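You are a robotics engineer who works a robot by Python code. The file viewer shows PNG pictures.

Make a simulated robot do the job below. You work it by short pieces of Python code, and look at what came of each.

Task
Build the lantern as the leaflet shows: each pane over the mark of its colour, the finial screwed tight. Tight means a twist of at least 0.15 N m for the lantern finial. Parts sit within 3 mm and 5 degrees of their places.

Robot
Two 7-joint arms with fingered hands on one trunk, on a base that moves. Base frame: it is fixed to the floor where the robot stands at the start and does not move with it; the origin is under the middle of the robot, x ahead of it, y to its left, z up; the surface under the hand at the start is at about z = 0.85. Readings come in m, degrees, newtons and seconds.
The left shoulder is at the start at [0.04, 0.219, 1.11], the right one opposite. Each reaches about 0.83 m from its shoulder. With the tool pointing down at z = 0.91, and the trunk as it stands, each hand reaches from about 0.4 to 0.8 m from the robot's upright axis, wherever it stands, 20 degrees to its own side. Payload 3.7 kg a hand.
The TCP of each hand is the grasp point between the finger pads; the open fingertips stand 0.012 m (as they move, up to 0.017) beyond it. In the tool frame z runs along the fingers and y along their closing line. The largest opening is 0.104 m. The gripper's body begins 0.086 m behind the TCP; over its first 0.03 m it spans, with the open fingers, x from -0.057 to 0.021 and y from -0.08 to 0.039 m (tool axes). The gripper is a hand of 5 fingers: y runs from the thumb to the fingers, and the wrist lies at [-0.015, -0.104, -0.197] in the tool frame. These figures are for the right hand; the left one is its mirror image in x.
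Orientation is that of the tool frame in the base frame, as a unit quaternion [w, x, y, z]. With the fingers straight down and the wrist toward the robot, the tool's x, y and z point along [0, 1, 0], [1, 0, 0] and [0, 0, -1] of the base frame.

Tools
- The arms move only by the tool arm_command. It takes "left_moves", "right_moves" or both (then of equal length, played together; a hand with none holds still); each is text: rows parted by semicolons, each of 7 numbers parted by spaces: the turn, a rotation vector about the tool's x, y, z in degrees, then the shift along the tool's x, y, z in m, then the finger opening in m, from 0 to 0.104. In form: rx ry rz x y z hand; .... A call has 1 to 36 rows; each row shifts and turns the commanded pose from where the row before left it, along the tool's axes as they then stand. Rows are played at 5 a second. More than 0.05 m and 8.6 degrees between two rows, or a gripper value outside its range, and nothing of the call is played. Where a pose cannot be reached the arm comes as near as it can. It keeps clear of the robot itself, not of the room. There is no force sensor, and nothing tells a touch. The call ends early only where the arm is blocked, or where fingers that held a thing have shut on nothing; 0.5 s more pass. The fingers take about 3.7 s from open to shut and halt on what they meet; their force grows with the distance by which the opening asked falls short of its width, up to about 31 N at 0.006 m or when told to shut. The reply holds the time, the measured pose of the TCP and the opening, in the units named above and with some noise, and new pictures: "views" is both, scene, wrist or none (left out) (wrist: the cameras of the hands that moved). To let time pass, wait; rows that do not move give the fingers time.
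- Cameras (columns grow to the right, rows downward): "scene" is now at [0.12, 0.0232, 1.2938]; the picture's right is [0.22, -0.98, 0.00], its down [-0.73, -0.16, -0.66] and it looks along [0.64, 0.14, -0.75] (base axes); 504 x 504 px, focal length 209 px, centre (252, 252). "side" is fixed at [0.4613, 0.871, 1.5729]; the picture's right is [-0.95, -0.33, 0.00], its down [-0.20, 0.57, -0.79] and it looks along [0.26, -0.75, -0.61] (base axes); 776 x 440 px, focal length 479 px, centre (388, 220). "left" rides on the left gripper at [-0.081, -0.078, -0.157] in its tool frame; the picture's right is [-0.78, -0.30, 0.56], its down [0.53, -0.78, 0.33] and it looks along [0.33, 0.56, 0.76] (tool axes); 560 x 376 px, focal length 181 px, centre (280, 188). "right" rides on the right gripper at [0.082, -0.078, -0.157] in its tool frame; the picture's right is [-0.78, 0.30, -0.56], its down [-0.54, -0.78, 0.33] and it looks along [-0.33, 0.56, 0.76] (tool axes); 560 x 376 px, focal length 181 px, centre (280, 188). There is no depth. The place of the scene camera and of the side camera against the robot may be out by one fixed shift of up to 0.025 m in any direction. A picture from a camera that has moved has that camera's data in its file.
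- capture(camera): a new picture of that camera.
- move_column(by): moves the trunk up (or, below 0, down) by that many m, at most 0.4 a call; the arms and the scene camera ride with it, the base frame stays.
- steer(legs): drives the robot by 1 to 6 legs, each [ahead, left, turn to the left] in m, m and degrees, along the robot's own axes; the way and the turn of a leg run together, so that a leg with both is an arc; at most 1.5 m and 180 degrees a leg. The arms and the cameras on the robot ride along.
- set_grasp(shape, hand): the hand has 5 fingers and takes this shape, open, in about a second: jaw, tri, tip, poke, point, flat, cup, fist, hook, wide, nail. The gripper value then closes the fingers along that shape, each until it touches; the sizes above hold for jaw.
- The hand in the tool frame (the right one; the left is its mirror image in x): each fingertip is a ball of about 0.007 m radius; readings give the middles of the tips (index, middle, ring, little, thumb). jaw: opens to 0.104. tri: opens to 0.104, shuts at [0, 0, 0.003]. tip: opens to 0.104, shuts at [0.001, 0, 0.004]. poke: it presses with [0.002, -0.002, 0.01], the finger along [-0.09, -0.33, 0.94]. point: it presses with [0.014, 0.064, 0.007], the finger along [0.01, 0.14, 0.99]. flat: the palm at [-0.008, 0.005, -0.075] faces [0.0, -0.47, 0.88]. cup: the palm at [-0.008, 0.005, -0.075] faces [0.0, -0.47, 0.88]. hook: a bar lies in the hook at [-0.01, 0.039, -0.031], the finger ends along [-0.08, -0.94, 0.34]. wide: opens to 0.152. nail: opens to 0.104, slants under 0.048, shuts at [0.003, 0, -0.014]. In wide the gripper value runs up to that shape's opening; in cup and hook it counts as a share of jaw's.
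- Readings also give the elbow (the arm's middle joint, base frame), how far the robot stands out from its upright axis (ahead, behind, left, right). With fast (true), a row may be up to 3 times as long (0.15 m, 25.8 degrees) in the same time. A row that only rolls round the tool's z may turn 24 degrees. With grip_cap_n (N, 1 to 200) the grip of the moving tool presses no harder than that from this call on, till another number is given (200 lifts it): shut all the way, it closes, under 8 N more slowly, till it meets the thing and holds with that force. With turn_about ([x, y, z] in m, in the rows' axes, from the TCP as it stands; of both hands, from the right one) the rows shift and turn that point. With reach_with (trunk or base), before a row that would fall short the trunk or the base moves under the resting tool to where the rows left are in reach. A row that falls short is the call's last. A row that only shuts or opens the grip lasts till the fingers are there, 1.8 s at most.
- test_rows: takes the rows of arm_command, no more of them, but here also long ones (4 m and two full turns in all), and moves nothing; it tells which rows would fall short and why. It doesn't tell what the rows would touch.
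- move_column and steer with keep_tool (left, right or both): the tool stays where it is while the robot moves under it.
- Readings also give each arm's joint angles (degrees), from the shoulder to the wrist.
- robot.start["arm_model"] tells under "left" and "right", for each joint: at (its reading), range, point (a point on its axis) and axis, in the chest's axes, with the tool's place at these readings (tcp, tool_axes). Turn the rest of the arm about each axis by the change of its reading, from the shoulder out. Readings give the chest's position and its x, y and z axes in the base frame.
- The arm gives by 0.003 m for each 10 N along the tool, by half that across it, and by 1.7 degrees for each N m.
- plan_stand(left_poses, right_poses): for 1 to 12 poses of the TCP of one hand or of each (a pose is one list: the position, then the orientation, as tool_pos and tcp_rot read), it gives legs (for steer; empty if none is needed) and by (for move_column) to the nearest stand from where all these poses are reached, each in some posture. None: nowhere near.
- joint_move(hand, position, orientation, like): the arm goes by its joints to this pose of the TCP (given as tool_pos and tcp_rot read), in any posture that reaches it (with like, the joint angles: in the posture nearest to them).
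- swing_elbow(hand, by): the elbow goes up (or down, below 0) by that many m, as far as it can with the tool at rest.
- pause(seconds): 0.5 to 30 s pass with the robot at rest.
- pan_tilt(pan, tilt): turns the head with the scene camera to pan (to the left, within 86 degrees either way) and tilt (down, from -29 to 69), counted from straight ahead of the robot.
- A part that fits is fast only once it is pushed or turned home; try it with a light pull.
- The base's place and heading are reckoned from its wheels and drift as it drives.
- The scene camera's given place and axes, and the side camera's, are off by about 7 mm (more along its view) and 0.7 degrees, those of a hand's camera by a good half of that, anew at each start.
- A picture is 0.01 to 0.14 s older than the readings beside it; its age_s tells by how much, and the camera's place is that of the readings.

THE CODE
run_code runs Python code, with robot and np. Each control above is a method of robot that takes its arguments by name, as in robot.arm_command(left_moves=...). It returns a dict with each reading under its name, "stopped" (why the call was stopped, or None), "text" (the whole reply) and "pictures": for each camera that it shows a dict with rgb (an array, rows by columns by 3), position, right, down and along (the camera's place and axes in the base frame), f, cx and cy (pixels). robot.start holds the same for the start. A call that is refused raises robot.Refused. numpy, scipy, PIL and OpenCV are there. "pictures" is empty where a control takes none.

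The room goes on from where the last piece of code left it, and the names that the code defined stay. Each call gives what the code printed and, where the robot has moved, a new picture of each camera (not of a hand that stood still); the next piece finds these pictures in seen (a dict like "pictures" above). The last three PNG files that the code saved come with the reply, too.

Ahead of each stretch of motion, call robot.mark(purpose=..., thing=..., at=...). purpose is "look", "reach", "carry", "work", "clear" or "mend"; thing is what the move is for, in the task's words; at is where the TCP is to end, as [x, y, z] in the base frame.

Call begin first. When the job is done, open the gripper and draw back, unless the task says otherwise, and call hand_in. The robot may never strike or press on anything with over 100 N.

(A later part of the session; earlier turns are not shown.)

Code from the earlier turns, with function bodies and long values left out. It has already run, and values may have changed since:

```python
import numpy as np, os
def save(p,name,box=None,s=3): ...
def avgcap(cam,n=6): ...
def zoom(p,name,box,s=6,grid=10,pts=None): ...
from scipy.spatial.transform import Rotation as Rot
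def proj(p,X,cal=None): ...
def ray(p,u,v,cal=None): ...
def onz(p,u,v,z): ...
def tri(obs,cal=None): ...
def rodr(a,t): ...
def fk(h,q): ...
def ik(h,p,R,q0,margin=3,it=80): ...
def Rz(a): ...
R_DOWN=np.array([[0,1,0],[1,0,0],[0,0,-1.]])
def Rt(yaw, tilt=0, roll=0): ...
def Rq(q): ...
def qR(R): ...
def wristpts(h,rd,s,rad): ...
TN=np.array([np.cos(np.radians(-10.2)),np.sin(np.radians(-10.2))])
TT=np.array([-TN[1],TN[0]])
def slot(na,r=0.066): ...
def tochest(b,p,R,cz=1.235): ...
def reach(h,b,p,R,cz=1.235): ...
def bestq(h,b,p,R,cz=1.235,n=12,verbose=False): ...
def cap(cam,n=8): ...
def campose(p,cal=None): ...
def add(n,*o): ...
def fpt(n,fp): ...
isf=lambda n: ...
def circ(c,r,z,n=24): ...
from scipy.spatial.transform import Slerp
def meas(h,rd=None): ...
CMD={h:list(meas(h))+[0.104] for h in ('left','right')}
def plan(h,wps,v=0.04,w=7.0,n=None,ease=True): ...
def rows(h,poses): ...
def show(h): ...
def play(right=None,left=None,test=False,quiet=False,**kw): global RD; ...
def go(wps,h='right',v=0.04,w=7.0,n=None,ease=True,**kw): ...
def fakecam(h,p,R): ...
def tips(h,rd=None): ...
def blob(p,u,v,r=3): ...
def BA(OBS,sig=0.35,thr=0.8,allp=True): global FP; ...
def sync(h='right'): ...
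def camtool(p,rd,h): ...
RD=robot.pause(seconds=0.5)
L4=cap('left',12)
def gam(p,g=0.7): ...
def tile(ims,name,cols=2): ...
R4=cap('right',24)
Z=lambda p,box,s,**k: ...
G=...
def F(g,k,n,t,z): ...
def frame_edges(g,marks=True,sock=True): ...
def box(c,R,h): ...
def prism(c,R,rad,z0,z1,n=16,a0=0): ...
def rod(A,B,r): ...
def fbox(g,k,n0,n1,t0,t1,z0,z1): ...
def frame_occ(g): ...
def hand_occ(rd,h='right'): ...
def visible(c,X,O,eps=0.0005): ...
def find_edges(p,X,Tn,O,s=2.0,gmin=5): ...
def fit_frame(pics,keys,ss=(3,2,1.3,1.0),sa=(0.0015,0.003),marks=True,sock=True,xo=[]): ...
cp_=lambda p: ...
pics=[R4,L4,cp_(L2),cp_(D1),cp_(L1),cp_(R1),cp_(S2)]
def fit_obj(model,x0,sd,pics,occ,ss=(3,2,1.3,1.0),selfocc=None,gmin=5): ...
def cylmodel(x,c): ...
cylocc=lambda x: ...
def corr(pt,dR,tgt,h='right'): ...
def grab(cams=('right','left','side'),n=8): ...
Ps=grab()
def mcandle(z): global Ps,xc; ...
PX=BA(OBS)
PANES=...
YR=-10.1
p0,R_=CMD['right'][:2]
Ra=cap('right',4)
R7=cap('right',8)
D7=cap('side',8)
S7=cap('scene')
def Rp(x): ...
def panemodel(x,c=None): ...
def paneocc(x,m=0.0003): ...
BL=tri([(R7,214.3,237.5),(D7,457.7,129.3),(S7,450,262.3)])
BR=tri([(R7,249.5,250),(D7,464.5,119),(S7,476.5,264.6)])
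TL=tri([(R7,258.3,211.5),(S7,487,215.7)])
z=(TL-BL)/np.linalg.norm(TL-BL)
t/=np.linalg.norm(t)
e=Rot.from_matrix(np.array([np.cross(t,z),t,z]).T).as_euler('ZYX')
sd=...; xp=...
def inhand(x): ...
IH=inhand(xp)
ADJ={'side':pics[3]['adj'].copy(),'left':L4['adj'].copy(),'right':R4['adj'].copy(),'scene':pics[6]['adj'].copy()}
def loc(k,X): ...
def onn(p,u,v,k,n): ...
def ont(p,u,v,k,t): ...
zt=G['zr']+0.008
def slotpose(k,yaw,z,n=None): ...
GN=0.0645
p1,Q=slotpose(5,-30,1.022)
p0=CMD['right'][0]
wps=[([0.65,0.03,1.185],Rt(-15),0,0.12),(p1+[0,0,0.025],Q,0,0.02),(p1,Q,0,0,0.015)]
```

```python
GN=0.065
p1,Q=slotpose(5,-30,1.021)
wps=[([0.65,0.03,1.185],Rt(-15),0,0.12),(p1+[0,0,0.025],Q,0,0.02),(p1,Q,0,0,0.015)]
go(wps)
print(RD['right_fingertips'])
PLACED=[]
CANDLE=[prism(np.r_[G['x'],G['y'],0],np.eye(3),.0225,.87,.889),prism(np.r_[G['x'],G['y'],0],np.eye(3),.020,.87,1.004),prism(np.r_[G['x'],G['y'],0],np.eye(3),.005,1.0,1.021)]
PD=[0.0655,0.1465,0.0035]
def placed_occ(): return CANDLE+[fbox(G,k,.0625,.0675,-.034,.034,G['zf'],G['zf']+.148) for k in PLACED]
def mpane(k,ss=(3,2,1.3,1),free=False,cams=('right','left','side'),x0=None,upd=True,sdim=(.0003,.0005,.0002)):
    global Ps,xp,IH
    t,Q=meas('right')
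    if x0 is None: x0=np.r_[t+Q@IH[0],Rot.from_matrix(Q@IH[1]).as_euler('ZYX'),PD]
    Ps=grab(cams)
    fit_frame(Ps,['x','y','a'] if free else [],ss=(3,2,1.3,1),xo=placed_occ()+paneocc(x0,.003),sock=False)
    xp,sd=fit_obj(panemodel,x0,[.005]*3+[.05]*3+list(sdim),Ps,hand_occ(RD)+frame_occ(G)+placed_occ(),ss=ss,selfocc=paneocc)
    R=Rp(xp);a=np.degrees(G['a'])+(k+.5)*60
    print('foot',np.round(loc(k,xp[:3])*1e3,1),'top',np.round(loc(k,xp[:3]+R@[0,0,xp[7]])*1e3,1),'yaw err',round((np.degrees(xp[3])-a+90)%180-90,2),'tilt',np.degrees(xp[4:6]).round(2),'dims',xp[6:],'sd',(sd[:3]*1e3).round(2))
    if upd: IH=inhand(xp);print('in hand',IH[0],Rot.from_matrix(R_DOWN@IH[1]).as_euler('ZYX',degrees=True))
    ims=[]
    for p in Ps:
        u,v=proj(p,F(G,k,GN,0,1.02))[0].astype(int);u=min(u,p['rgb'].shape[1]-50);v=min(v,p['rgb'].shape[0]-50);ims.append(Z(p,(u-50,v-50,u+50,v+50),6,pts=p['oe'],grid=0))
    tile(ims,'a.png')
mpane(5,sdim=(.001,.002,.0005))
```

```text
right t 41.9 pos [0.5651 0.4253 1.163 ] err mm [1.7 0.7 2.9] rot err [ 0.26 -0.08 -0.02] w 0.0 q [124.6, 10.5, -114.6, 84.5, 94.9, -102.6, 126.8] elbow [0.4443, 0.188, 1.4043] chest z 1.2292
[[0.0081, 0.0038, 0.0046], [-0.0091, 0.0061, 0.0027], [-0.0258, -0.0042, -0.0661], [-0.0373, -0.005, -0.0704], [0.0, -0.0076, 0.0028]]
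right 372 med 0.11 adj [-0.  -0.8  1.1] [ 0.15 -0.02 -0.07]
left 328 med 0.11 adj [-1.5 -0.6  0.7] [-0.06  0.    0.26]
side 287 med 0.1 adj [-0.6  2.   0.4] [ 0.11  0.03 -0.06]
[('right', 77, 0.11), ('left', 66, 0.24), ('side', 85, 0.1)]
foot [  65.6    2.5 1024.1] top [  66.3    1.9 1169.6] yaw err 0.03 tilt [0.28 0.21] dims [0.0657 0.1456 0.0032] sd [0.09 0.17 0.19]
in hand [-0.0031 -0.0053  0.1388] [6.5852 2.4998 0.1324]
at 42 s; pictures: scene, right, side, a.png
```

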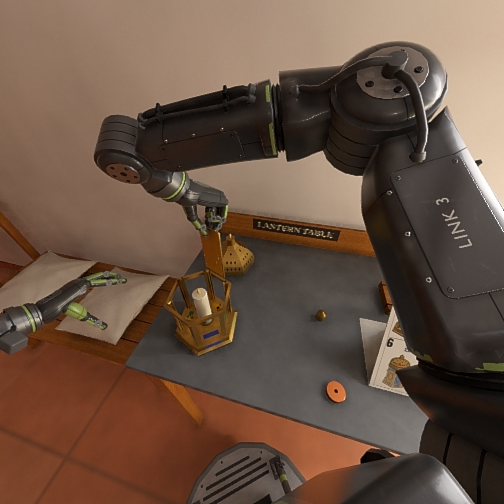

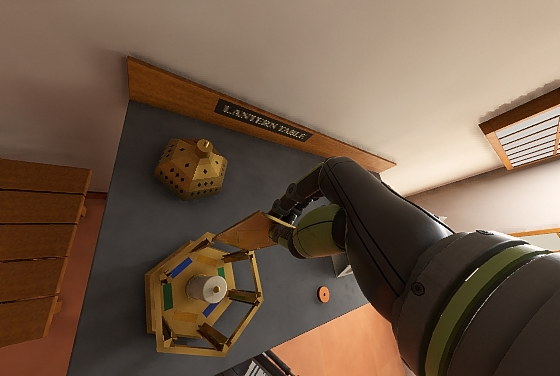

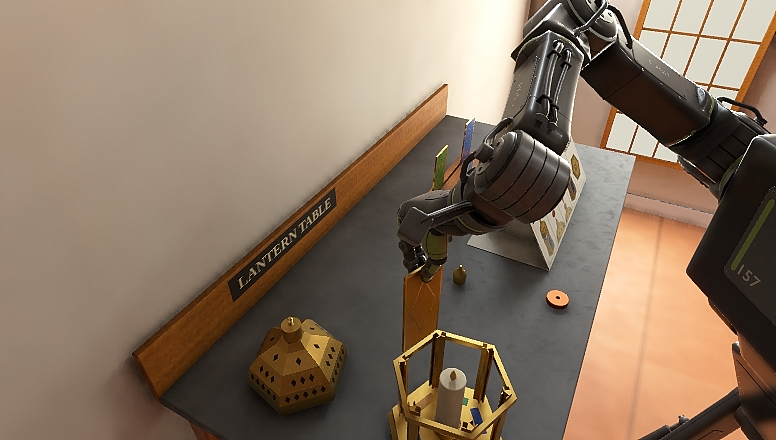

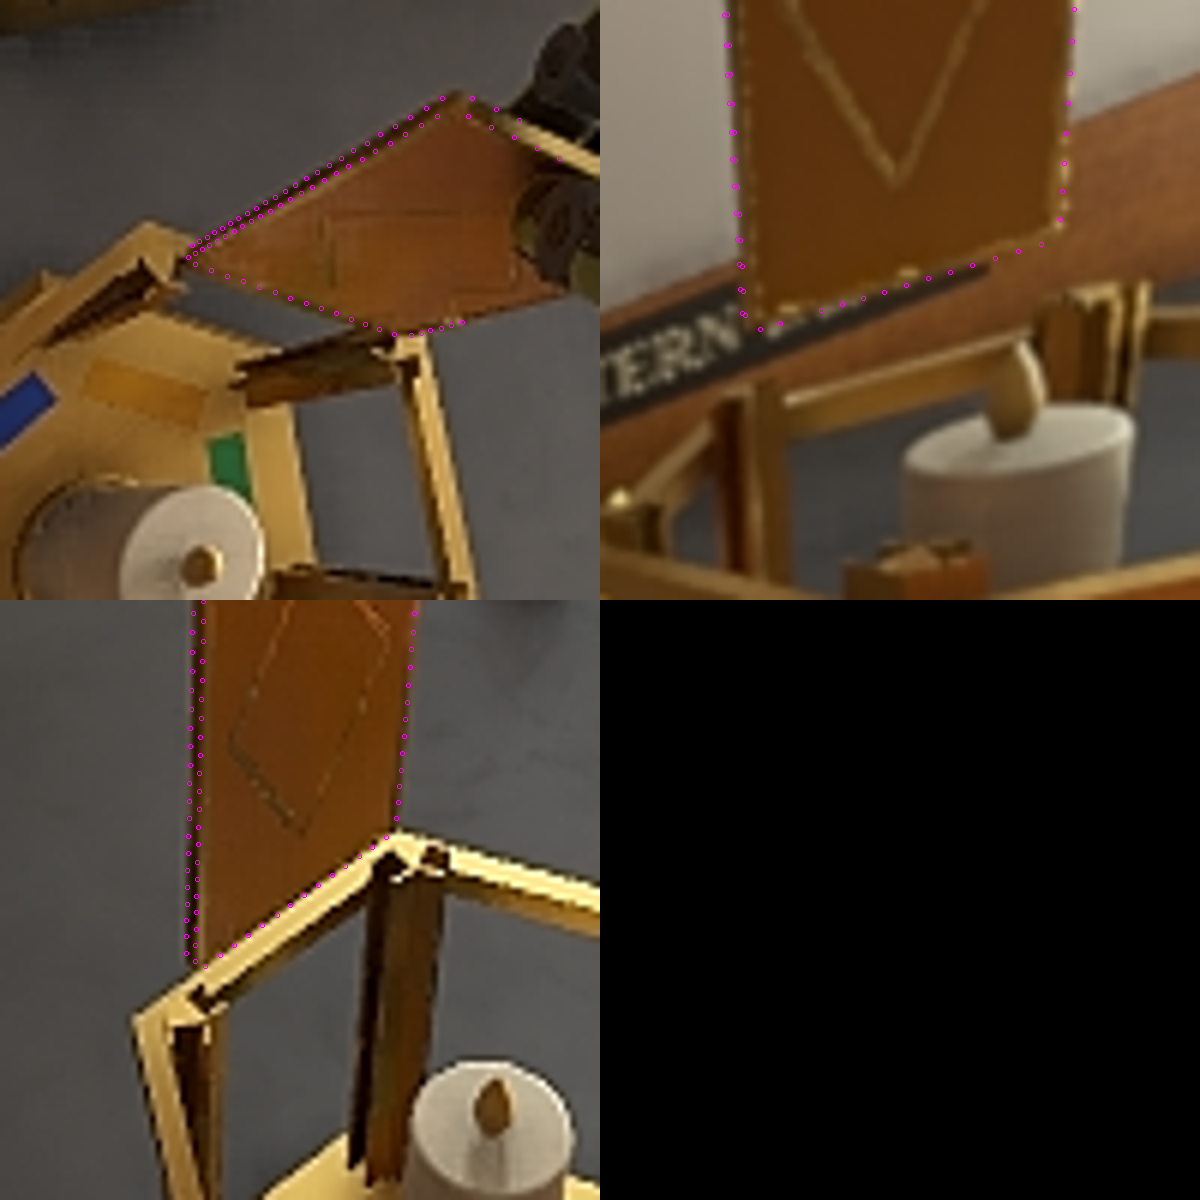

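```python
PD=[0.0657,0.1456,0.0032]
def target(k,z,rot=True):
    a=np.degrees(G['a'])+(k+.5)*60;y=np.degrees(xp[3]);y-=(y-a+90)%180-90
    dR=Rz(y)@Rp(xp).T if rot else np.eye(3)
    return corr(xp[:3],dR,F(G,k,GN,0,z))
sync()
go([(*target(5,1.013),0)],v=0.006)
mpane(5)
```

```text
right t 43.2 pos [0.5637 0.4249 1.1506] err mm [ 0.7  0.6 -1.3] rot err [0.02 0.16 0.  ] w 0.0 q [123.7, 10.3, -114.9, 85.7, 94.5, -102.4, 128.2] elbow [0.4452, 0.1902, 1.3979] chest z 1.2292
right 363 med 0.1 adj [ 0.3 -0.9  0.2] [ 0.14  0.11 -0.05]
left 328 med 0.11 adj [-1.6 -0.7  0.8] [-0.04  0.02  0.28]
side 279 med 0.1 adj [-0.5  2.1  0.5] [ 0.11  0.03 -0.05]
[('right', 79, 0.1), ('left', 71, 0.23), ('side', 86, 0.2)]
foot [  64.2   -0.5 1013.2] top [  64.4   -0.1 1158.5] yaw err -0.11 tilt [ 0.06 -0.17] dims [0.0656 0.1452 0.0032] sd [0.09 0.16 0.19]
in hand [-0.0038 -0.0061  0.1372] [6.453  2.485  0.2884]
at 43 s; pictures: scene, right, side, a.png
```

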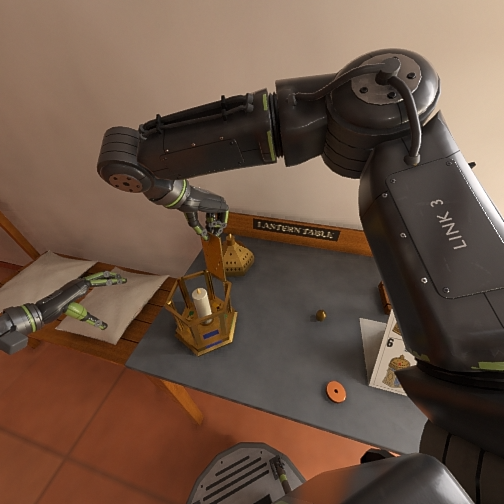

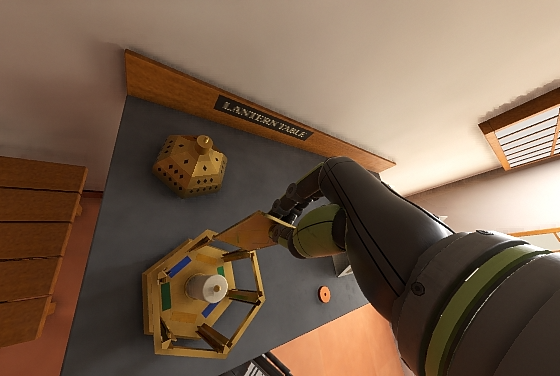

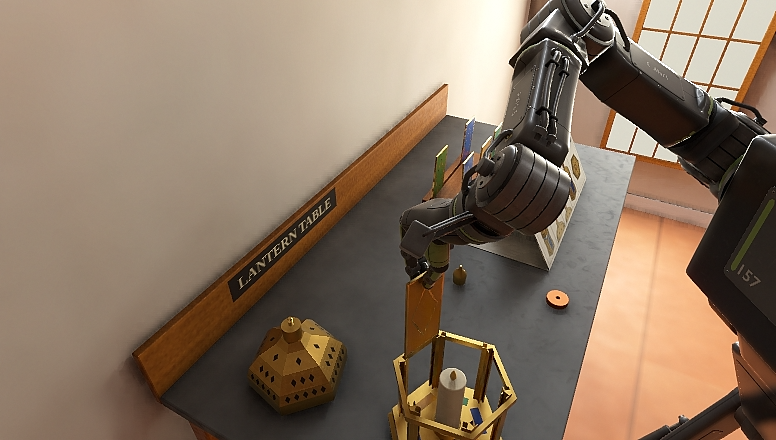

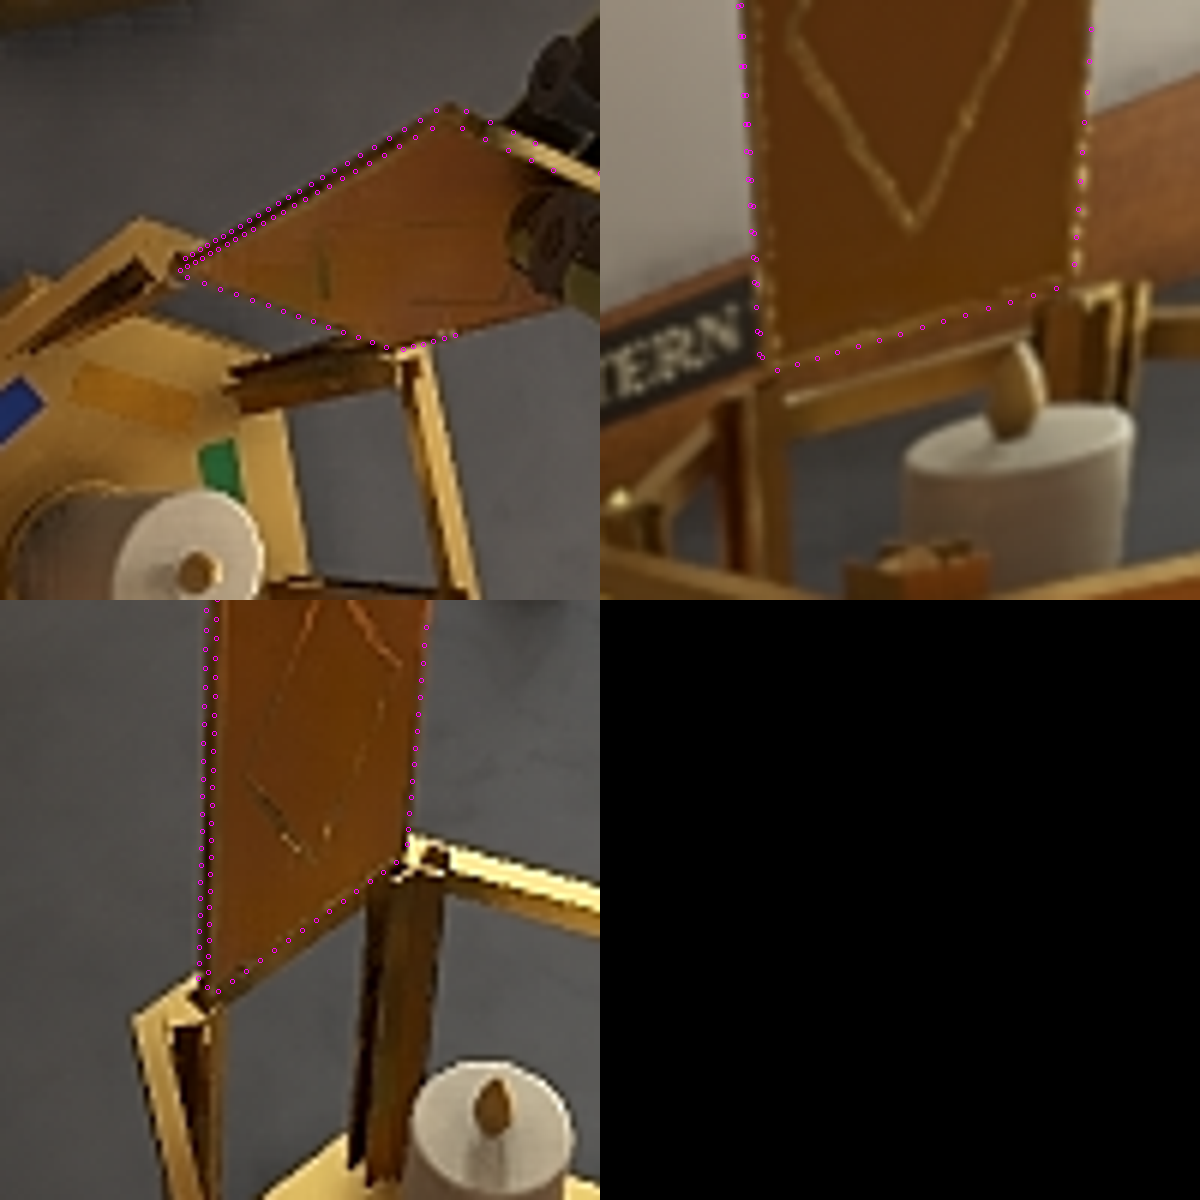

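```python
go([(*target(5,1.0105,False),0,0.001),(*target(5,0.998,False),0)],v=0.005)
mpane(5)
```

```text
right t 44.5 pos [0.5647 0.4242 1.1357] err mm [ 0.8 -0.2 -1. ] rot err [0.02 0.16 0.  ] w 0.0 q [122.2, 10.3, -115.5, 86.3, 93.4, -101.4, 129.4] elbow [0.4522, 0.1946, 1.3885] chest z 1.2292
right 357 med 0.1 adj [ 1.  -0.9 -0.3] [ 0.13  0.09 -0.02]
left 311 med 0.1 adj [-1.6 -0.6  0.8] [-0.06  0.02  0.28]
side 271 med 0.1 adj [-0.5  2.1  0.5] [ 0.11  0.03 -0.05]
[('right', 70, 0.1), ('left', 71, 0.2), ('side', 77, 0.1)]
foot [ 64.9   0.3 997.8] top [  65.3    0.6 1143.3] yaw err -0.33 tilt [ 0.13 -0.11] dims [0.0655 0.1455 0.0032] sd [0.09 0.17 0.16]
in hand [-0.003  -0.0067  0.1377] [6.2365 2.5555 0.3375]
at 45 s; pictures: scene, right, side, a.png
```

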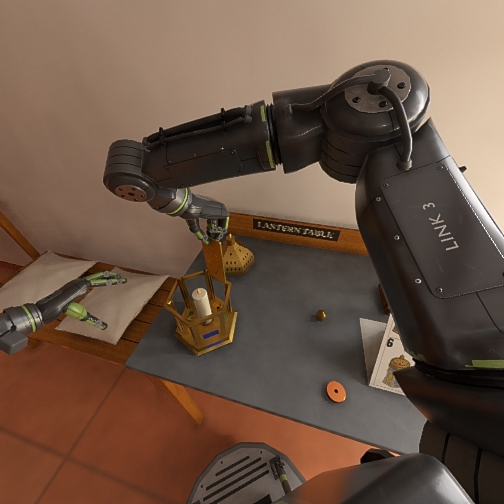

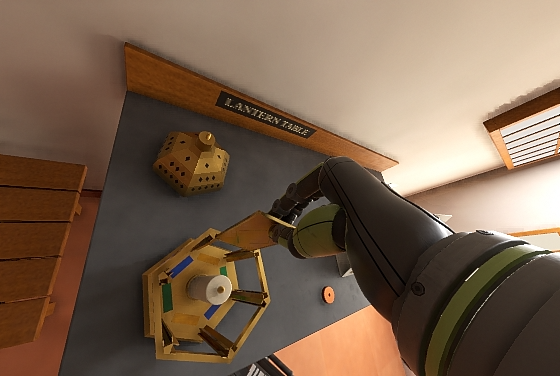

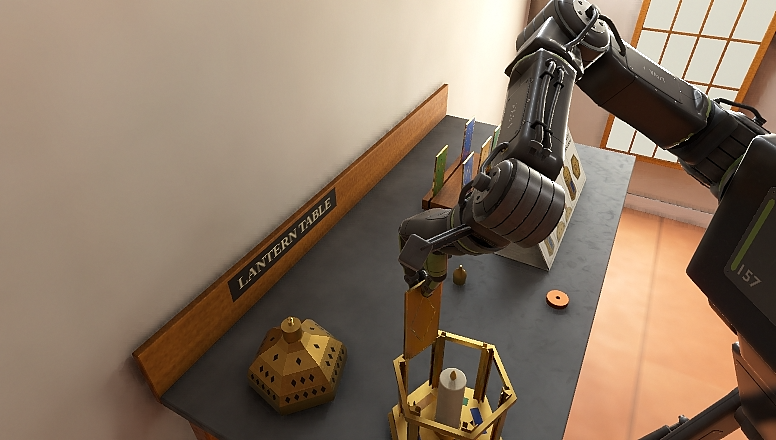

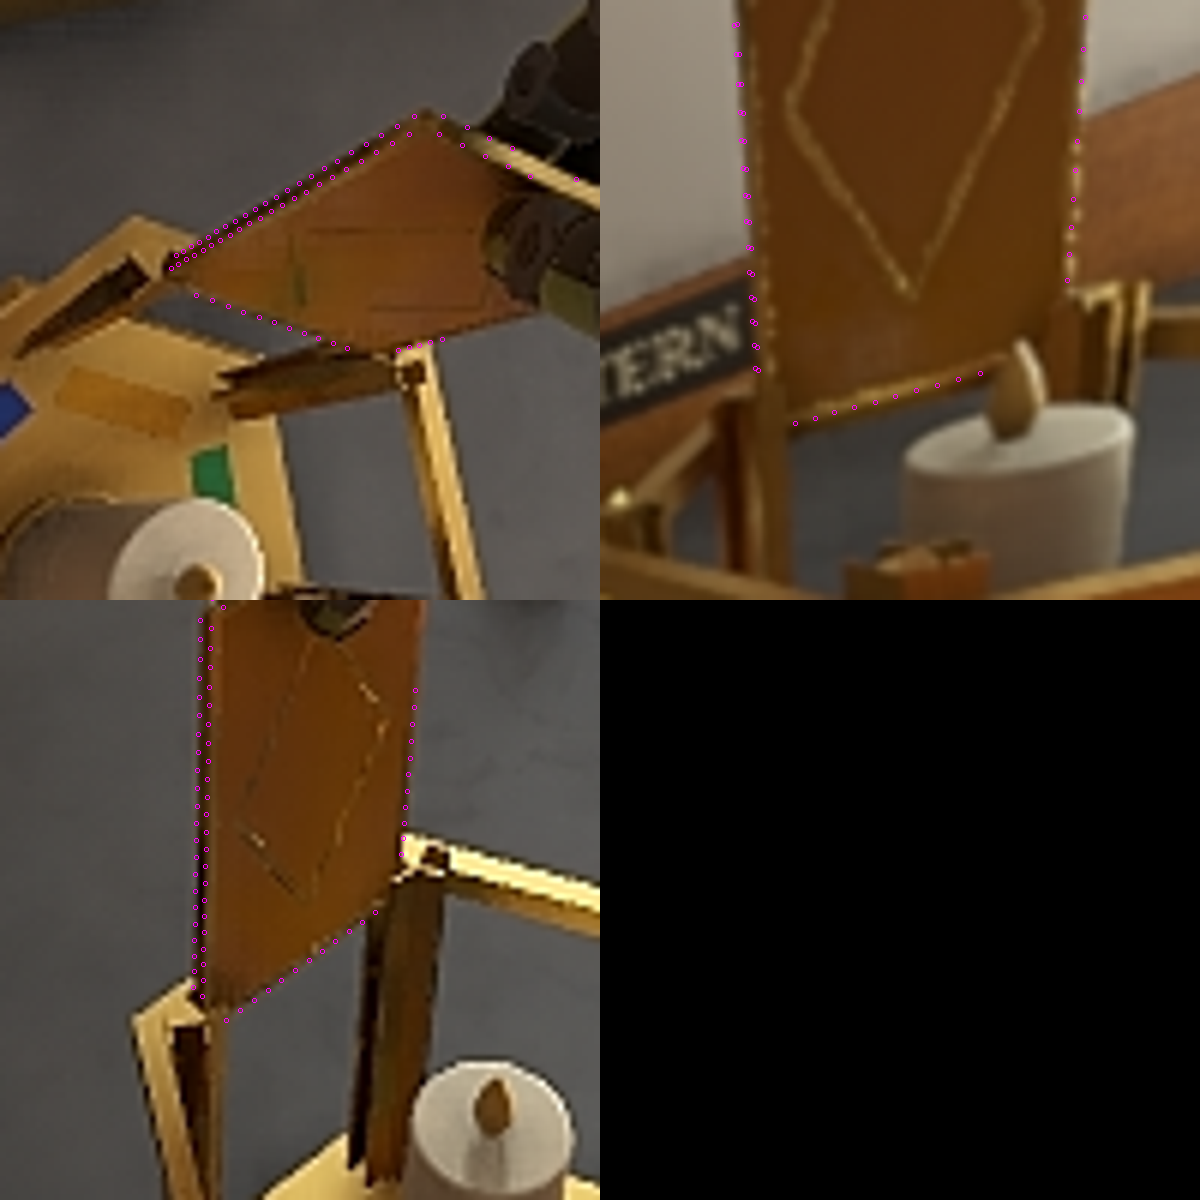

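```python
wps=[(*target(5,0.888),0,0,0.014),(*target(5,0.8785),0,0,0.005)]
go(wps,test=True)
go(wps)
mpane(5,upd=False);print(inhand(xp)[0],RD['right_fingertips'])
zoom(Ps[1],'b.png',(340,40,560,270),5,pts=Ps[1]['oe'])
```

```text
12 every row is in reach
right fingertips at the last pose, as now bent (base frame): [[0.571, 0.428, 1.012], [0.563, 0.413, 1.013], [0.542, 0.408, 1.081], [0.534, 0.4, 1.085], [0.557, 0.429, 1.012]]
right t 47.3 pos [0.5631 0.4244 1.0155] err mm [-0.3  0.4 -1.9] rot err [-0.01  0.33 -0.33] w 0.0 q [109.4, 9.5, -119.6, 89.6, 84.3, -94.9, 139.5] elbow [0.4779, 0.2089, 1.325] chest z 1.2288
right 247 med 0.2 adj [ 0.9 -0.7 -0.4] [ 0.05 -0.01  0.05]
left 301 med 0.1 adj [-1.6 -0.7  0.8] [-0.05  0.01  0.27]
side 245 med 0.1 adj [-0.9  1.8  0.4] [ 0.1   0.06 -0.02]
[('right', 25, 0.22), ('left', 17, 0.31), ('side', 14, 0.23)]
foot [ 64.8  -1.6 878.2] top [  64.8   -0.2 1023.7] yaw err 0.37 tilt [-0.01 -0.56] dims [0.0657 0.1455 0.0032] sd [0.67 1.11 0.54]
[-0.0041 -0.0052  0.1373] [[0.0081, 0.0038, 0.0046], [-0.0087, 0.007, 0.0037], [-0.0258, -0.0042, -0.0661], [-0.0373, -0.005, -0.0704], [0.0, -0.0076, 0.0028]]
at 47 s; pictures: scene, right, side, a.png, b.png
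```

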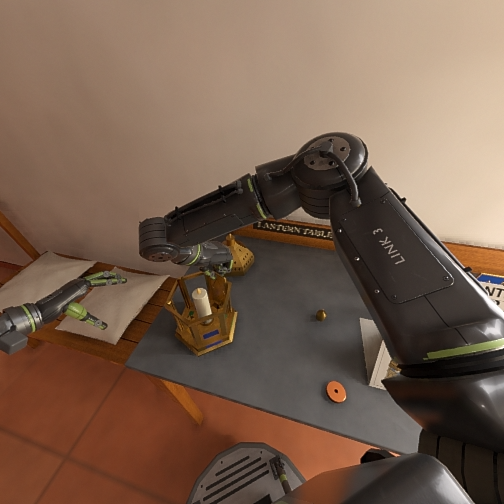

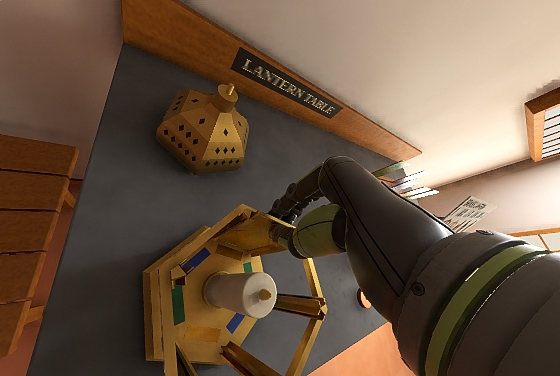

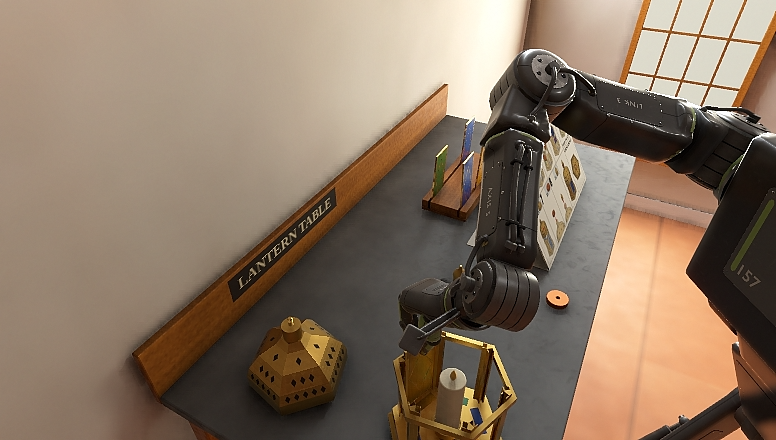

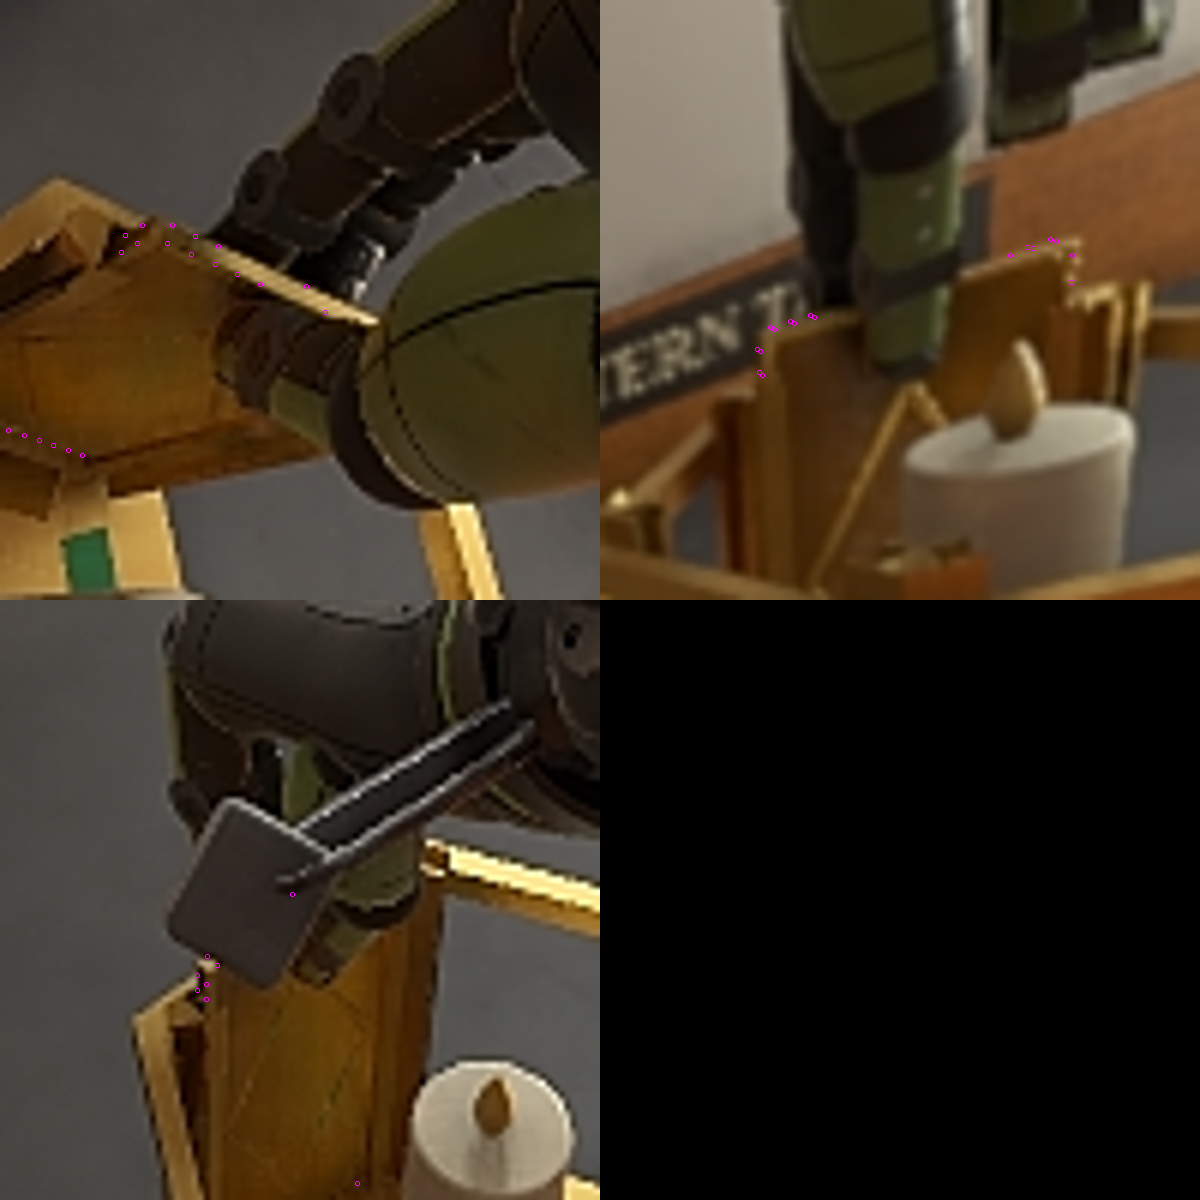

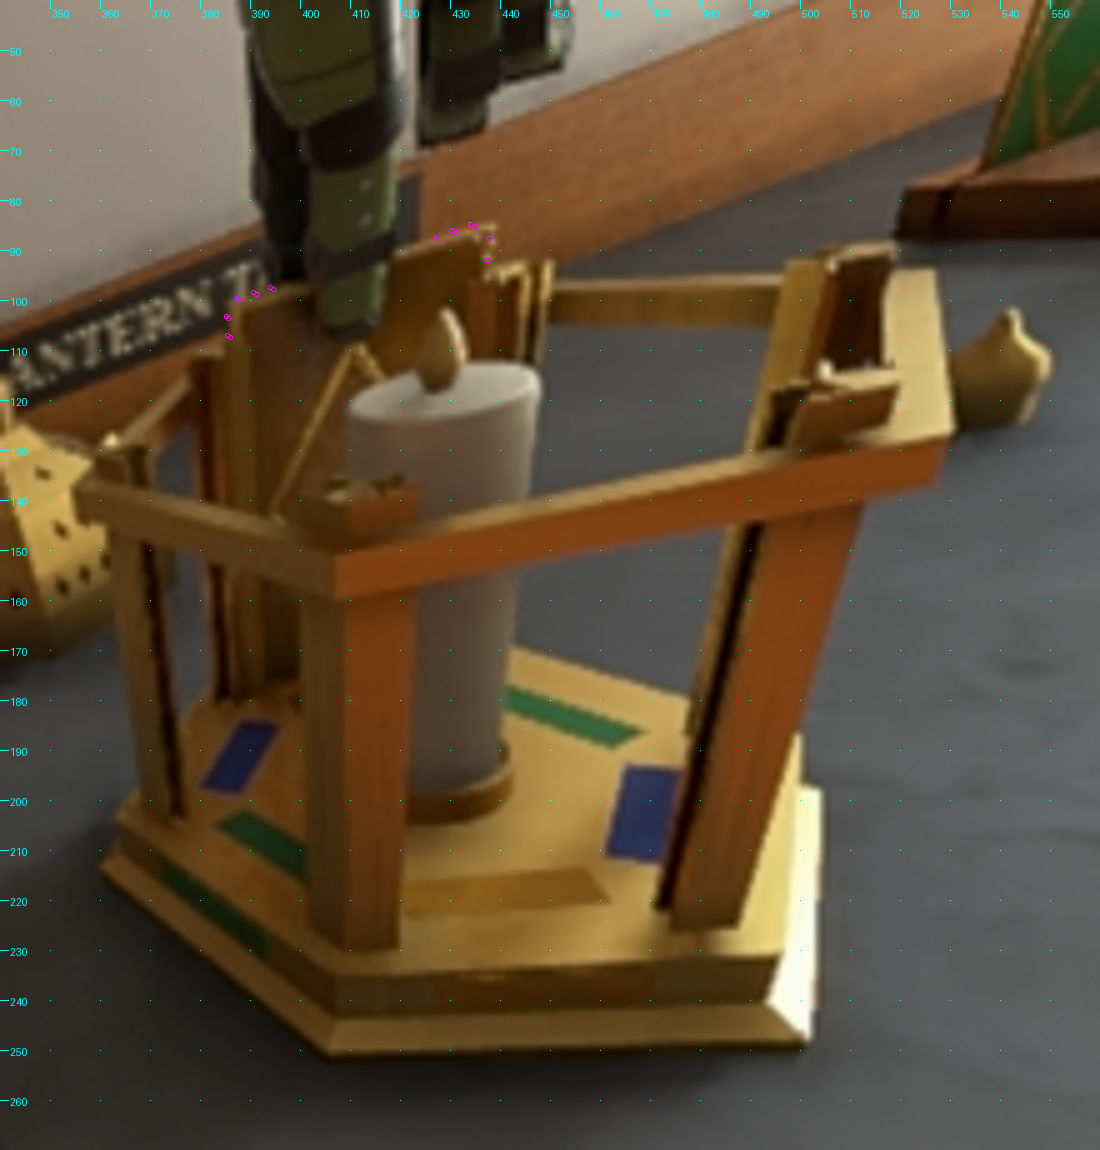

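```python
def release_pane(k,name,push=0.002):
    p0,R_=CMD['right'][:2]
    if push:
        play([(p0+[0,0,-push],R_,0.0)],quiet=True)
    robot.mark(purpose="clear",thing=name,at=[float(v) for v in p0+[0,0,0.05]])
    p1=p0+[0,0,-push*0.3]
    play([(p1,R_,0.022)],quiet=True)
    PLACED.append(k)
def rackpose(n):
    front=n in('b1','a2','g2');xy=np.array(PANES[n])-0.002*TT
    if front: xy=xy+TN*(0.617-xy@TN)
    return np.r_[xy,0.9965],Rt(YR,4 if front else 0)
def to_rack(n,name):
    p0,R_=CMD['right'][:2];pg,Rg=rackpose(n)
    robot.mark(purpose="reach",thing=name,at=[float(v) for v in pg])
    sl=Slerp([0,1],Rot.from_matrix([R_,Rg]))
    wps=[(p0+[0,0,0.035],R_,0.022,0,0.02),(p0+[0,0,0.085],sl(.05).as_matrix(),0.03,0.04),([0.65,0.03,1.13],sl(.75).as_matrix(),0.032,0.12),(pg+[0.012,0.01,0.115],Rg,0.032,0.04),(pg+[0.006,0,0.045],Rg,0.032,0,0.03)]
    ps=plan('right',wps,v=0.045);play(ps,test=True);play(ps)
release_pane(5,'amber pane')
sync()
to_rack('a2','amber pane')
def lookrack(n):
    global Rr,Dr
    Rr=cap('right',6);Dr=cap('side',6);print(camtool(Rr,RD,'right'))
    top=np.array([np.r_[PANES[n]+s*TT*0.0325,1.003] for s in(-1,1)])
    le=np.array([PX['leafTL']+(PX['leafTR']-PX['leafTL'])*t for t in np.linspace(0,1,40)])
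    zoom(Rr,'a.png',(100,130,460,376),3.3,pts=proj(Rr,np.vstack([top,le])),grid=20);zoom(Dr,'b.png',(420,30,590,200),6,pts=proj(Dr,np.vstack([top,tips('right')])))
lookrack('a2')
```

```text
22 every row is in reach
right fingertips at the last pose, as now bent (base frame): [[0.599, -0.236, 1.037], [0.598, -0.253, 1.036], [0.583, -0.268, 1.106], [0.581, -0.279, 1.111], [0.574, -0.24, 1.039]]
right t 54.0 pos [ 0.5876 -0.2431  1.0419] err mm [-1.5  0.5  0.4] rot err [ 0.13  0.06 -0.22] w 0.0302 q [142.4, 120.7, -105.5, 89.4, 61.1, -86.3, 1.5] elbow [0.239, -0.1827, 1.1123] chest z 1.2292
(array([ 0.0835, -0.0769, -0.1576]), array([-38.6016,  38.5249, 143.6756]))
at 54 s; pictures: scene, right, side, a.png, b.png
```

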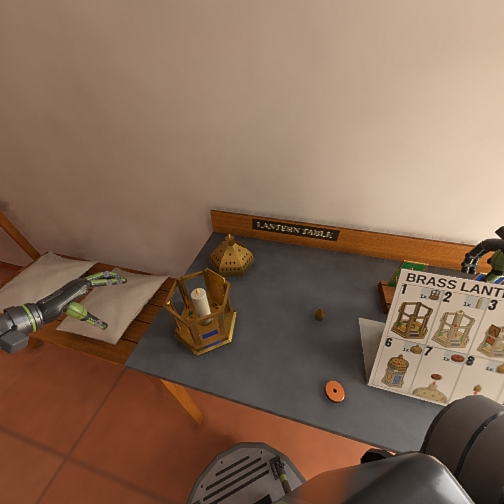

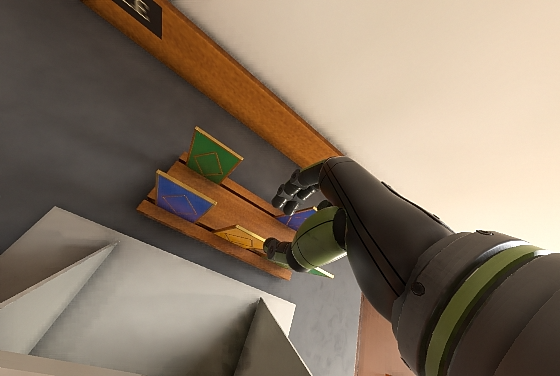

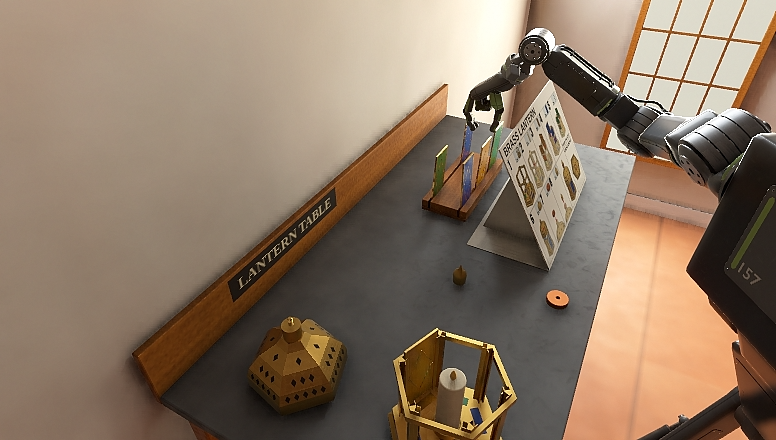

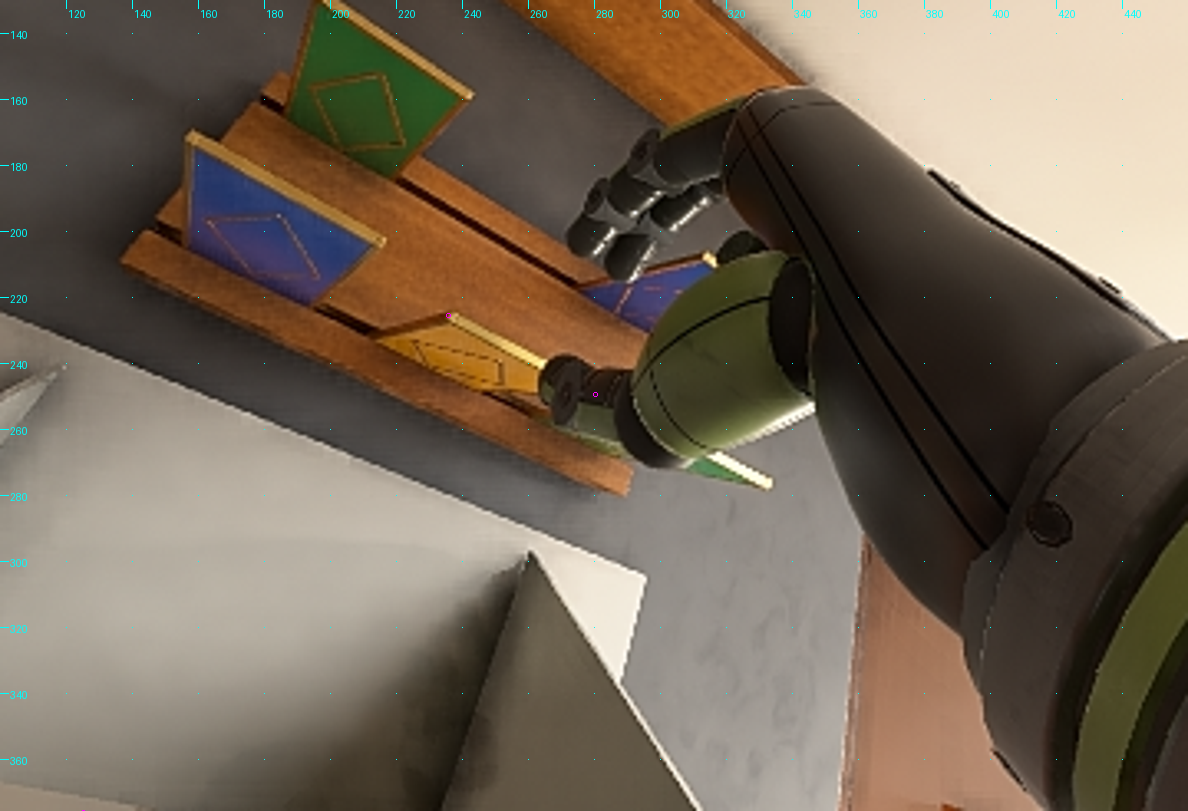

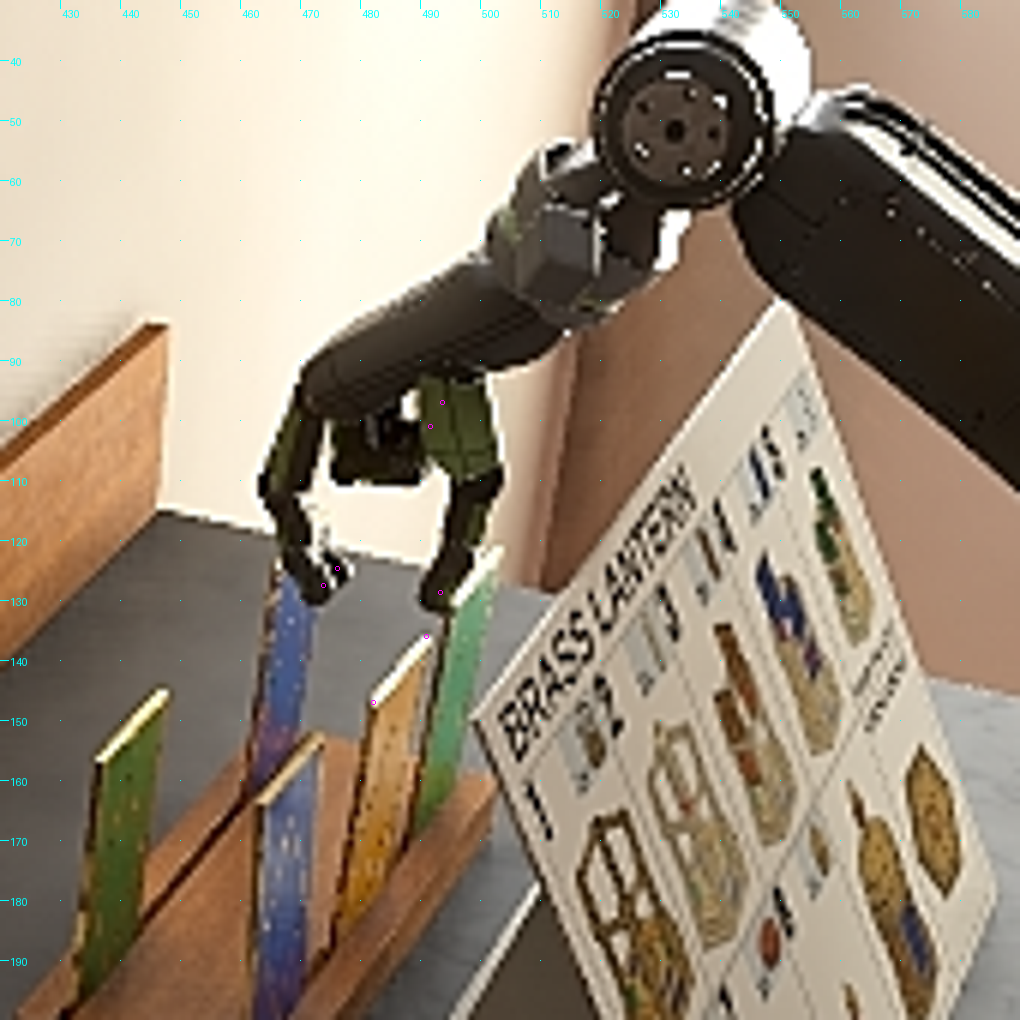

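```python
def forearm_clear(dz=0,dx=0):
    t,Q=meas('right');w=t+Q@[-.015,-.104,-.197]+[dx,0,dz];e=np.array(RD['right_elbow'])+[0,0,dz*0.5]
    A=np.linspace(w,e,40);B=np.linspace(PX['leafTL'],PX['leafTR'],80);return np.linalg.norm(A[:,None]-B,axis=2).min()
print(forearm_clear(-0.045,-0.005))
def descend(n):
    pg,Rg=rackpose(n);sync()
    go([(pg+[0,0,0.02],Rg,0.03,0.01),(pg,Rg,0.03)],v=0.016)
descend('a2')
lookrack('a2')
```

```text
0.07816698794461494
right t 55.4 pos [ 0.5822 -0.2432  0.9959] err mm [-0.9  0.4 -0.6] rot err [ 0.13  0.06 -0.22] w 0.0288 q [143.0, 125.4, -110.2, 90.2, 59.5, -80.9, 0.4] elbow [0.2253, -0.1816, 1.0925] chest z 1.2295
(array([ 0.0829, -0.0791, -0.1567]), array([-38.6692,  38.514 , 143.558 ]))
at 55 s; pictures: scene, right, side, a.png, b.png
```

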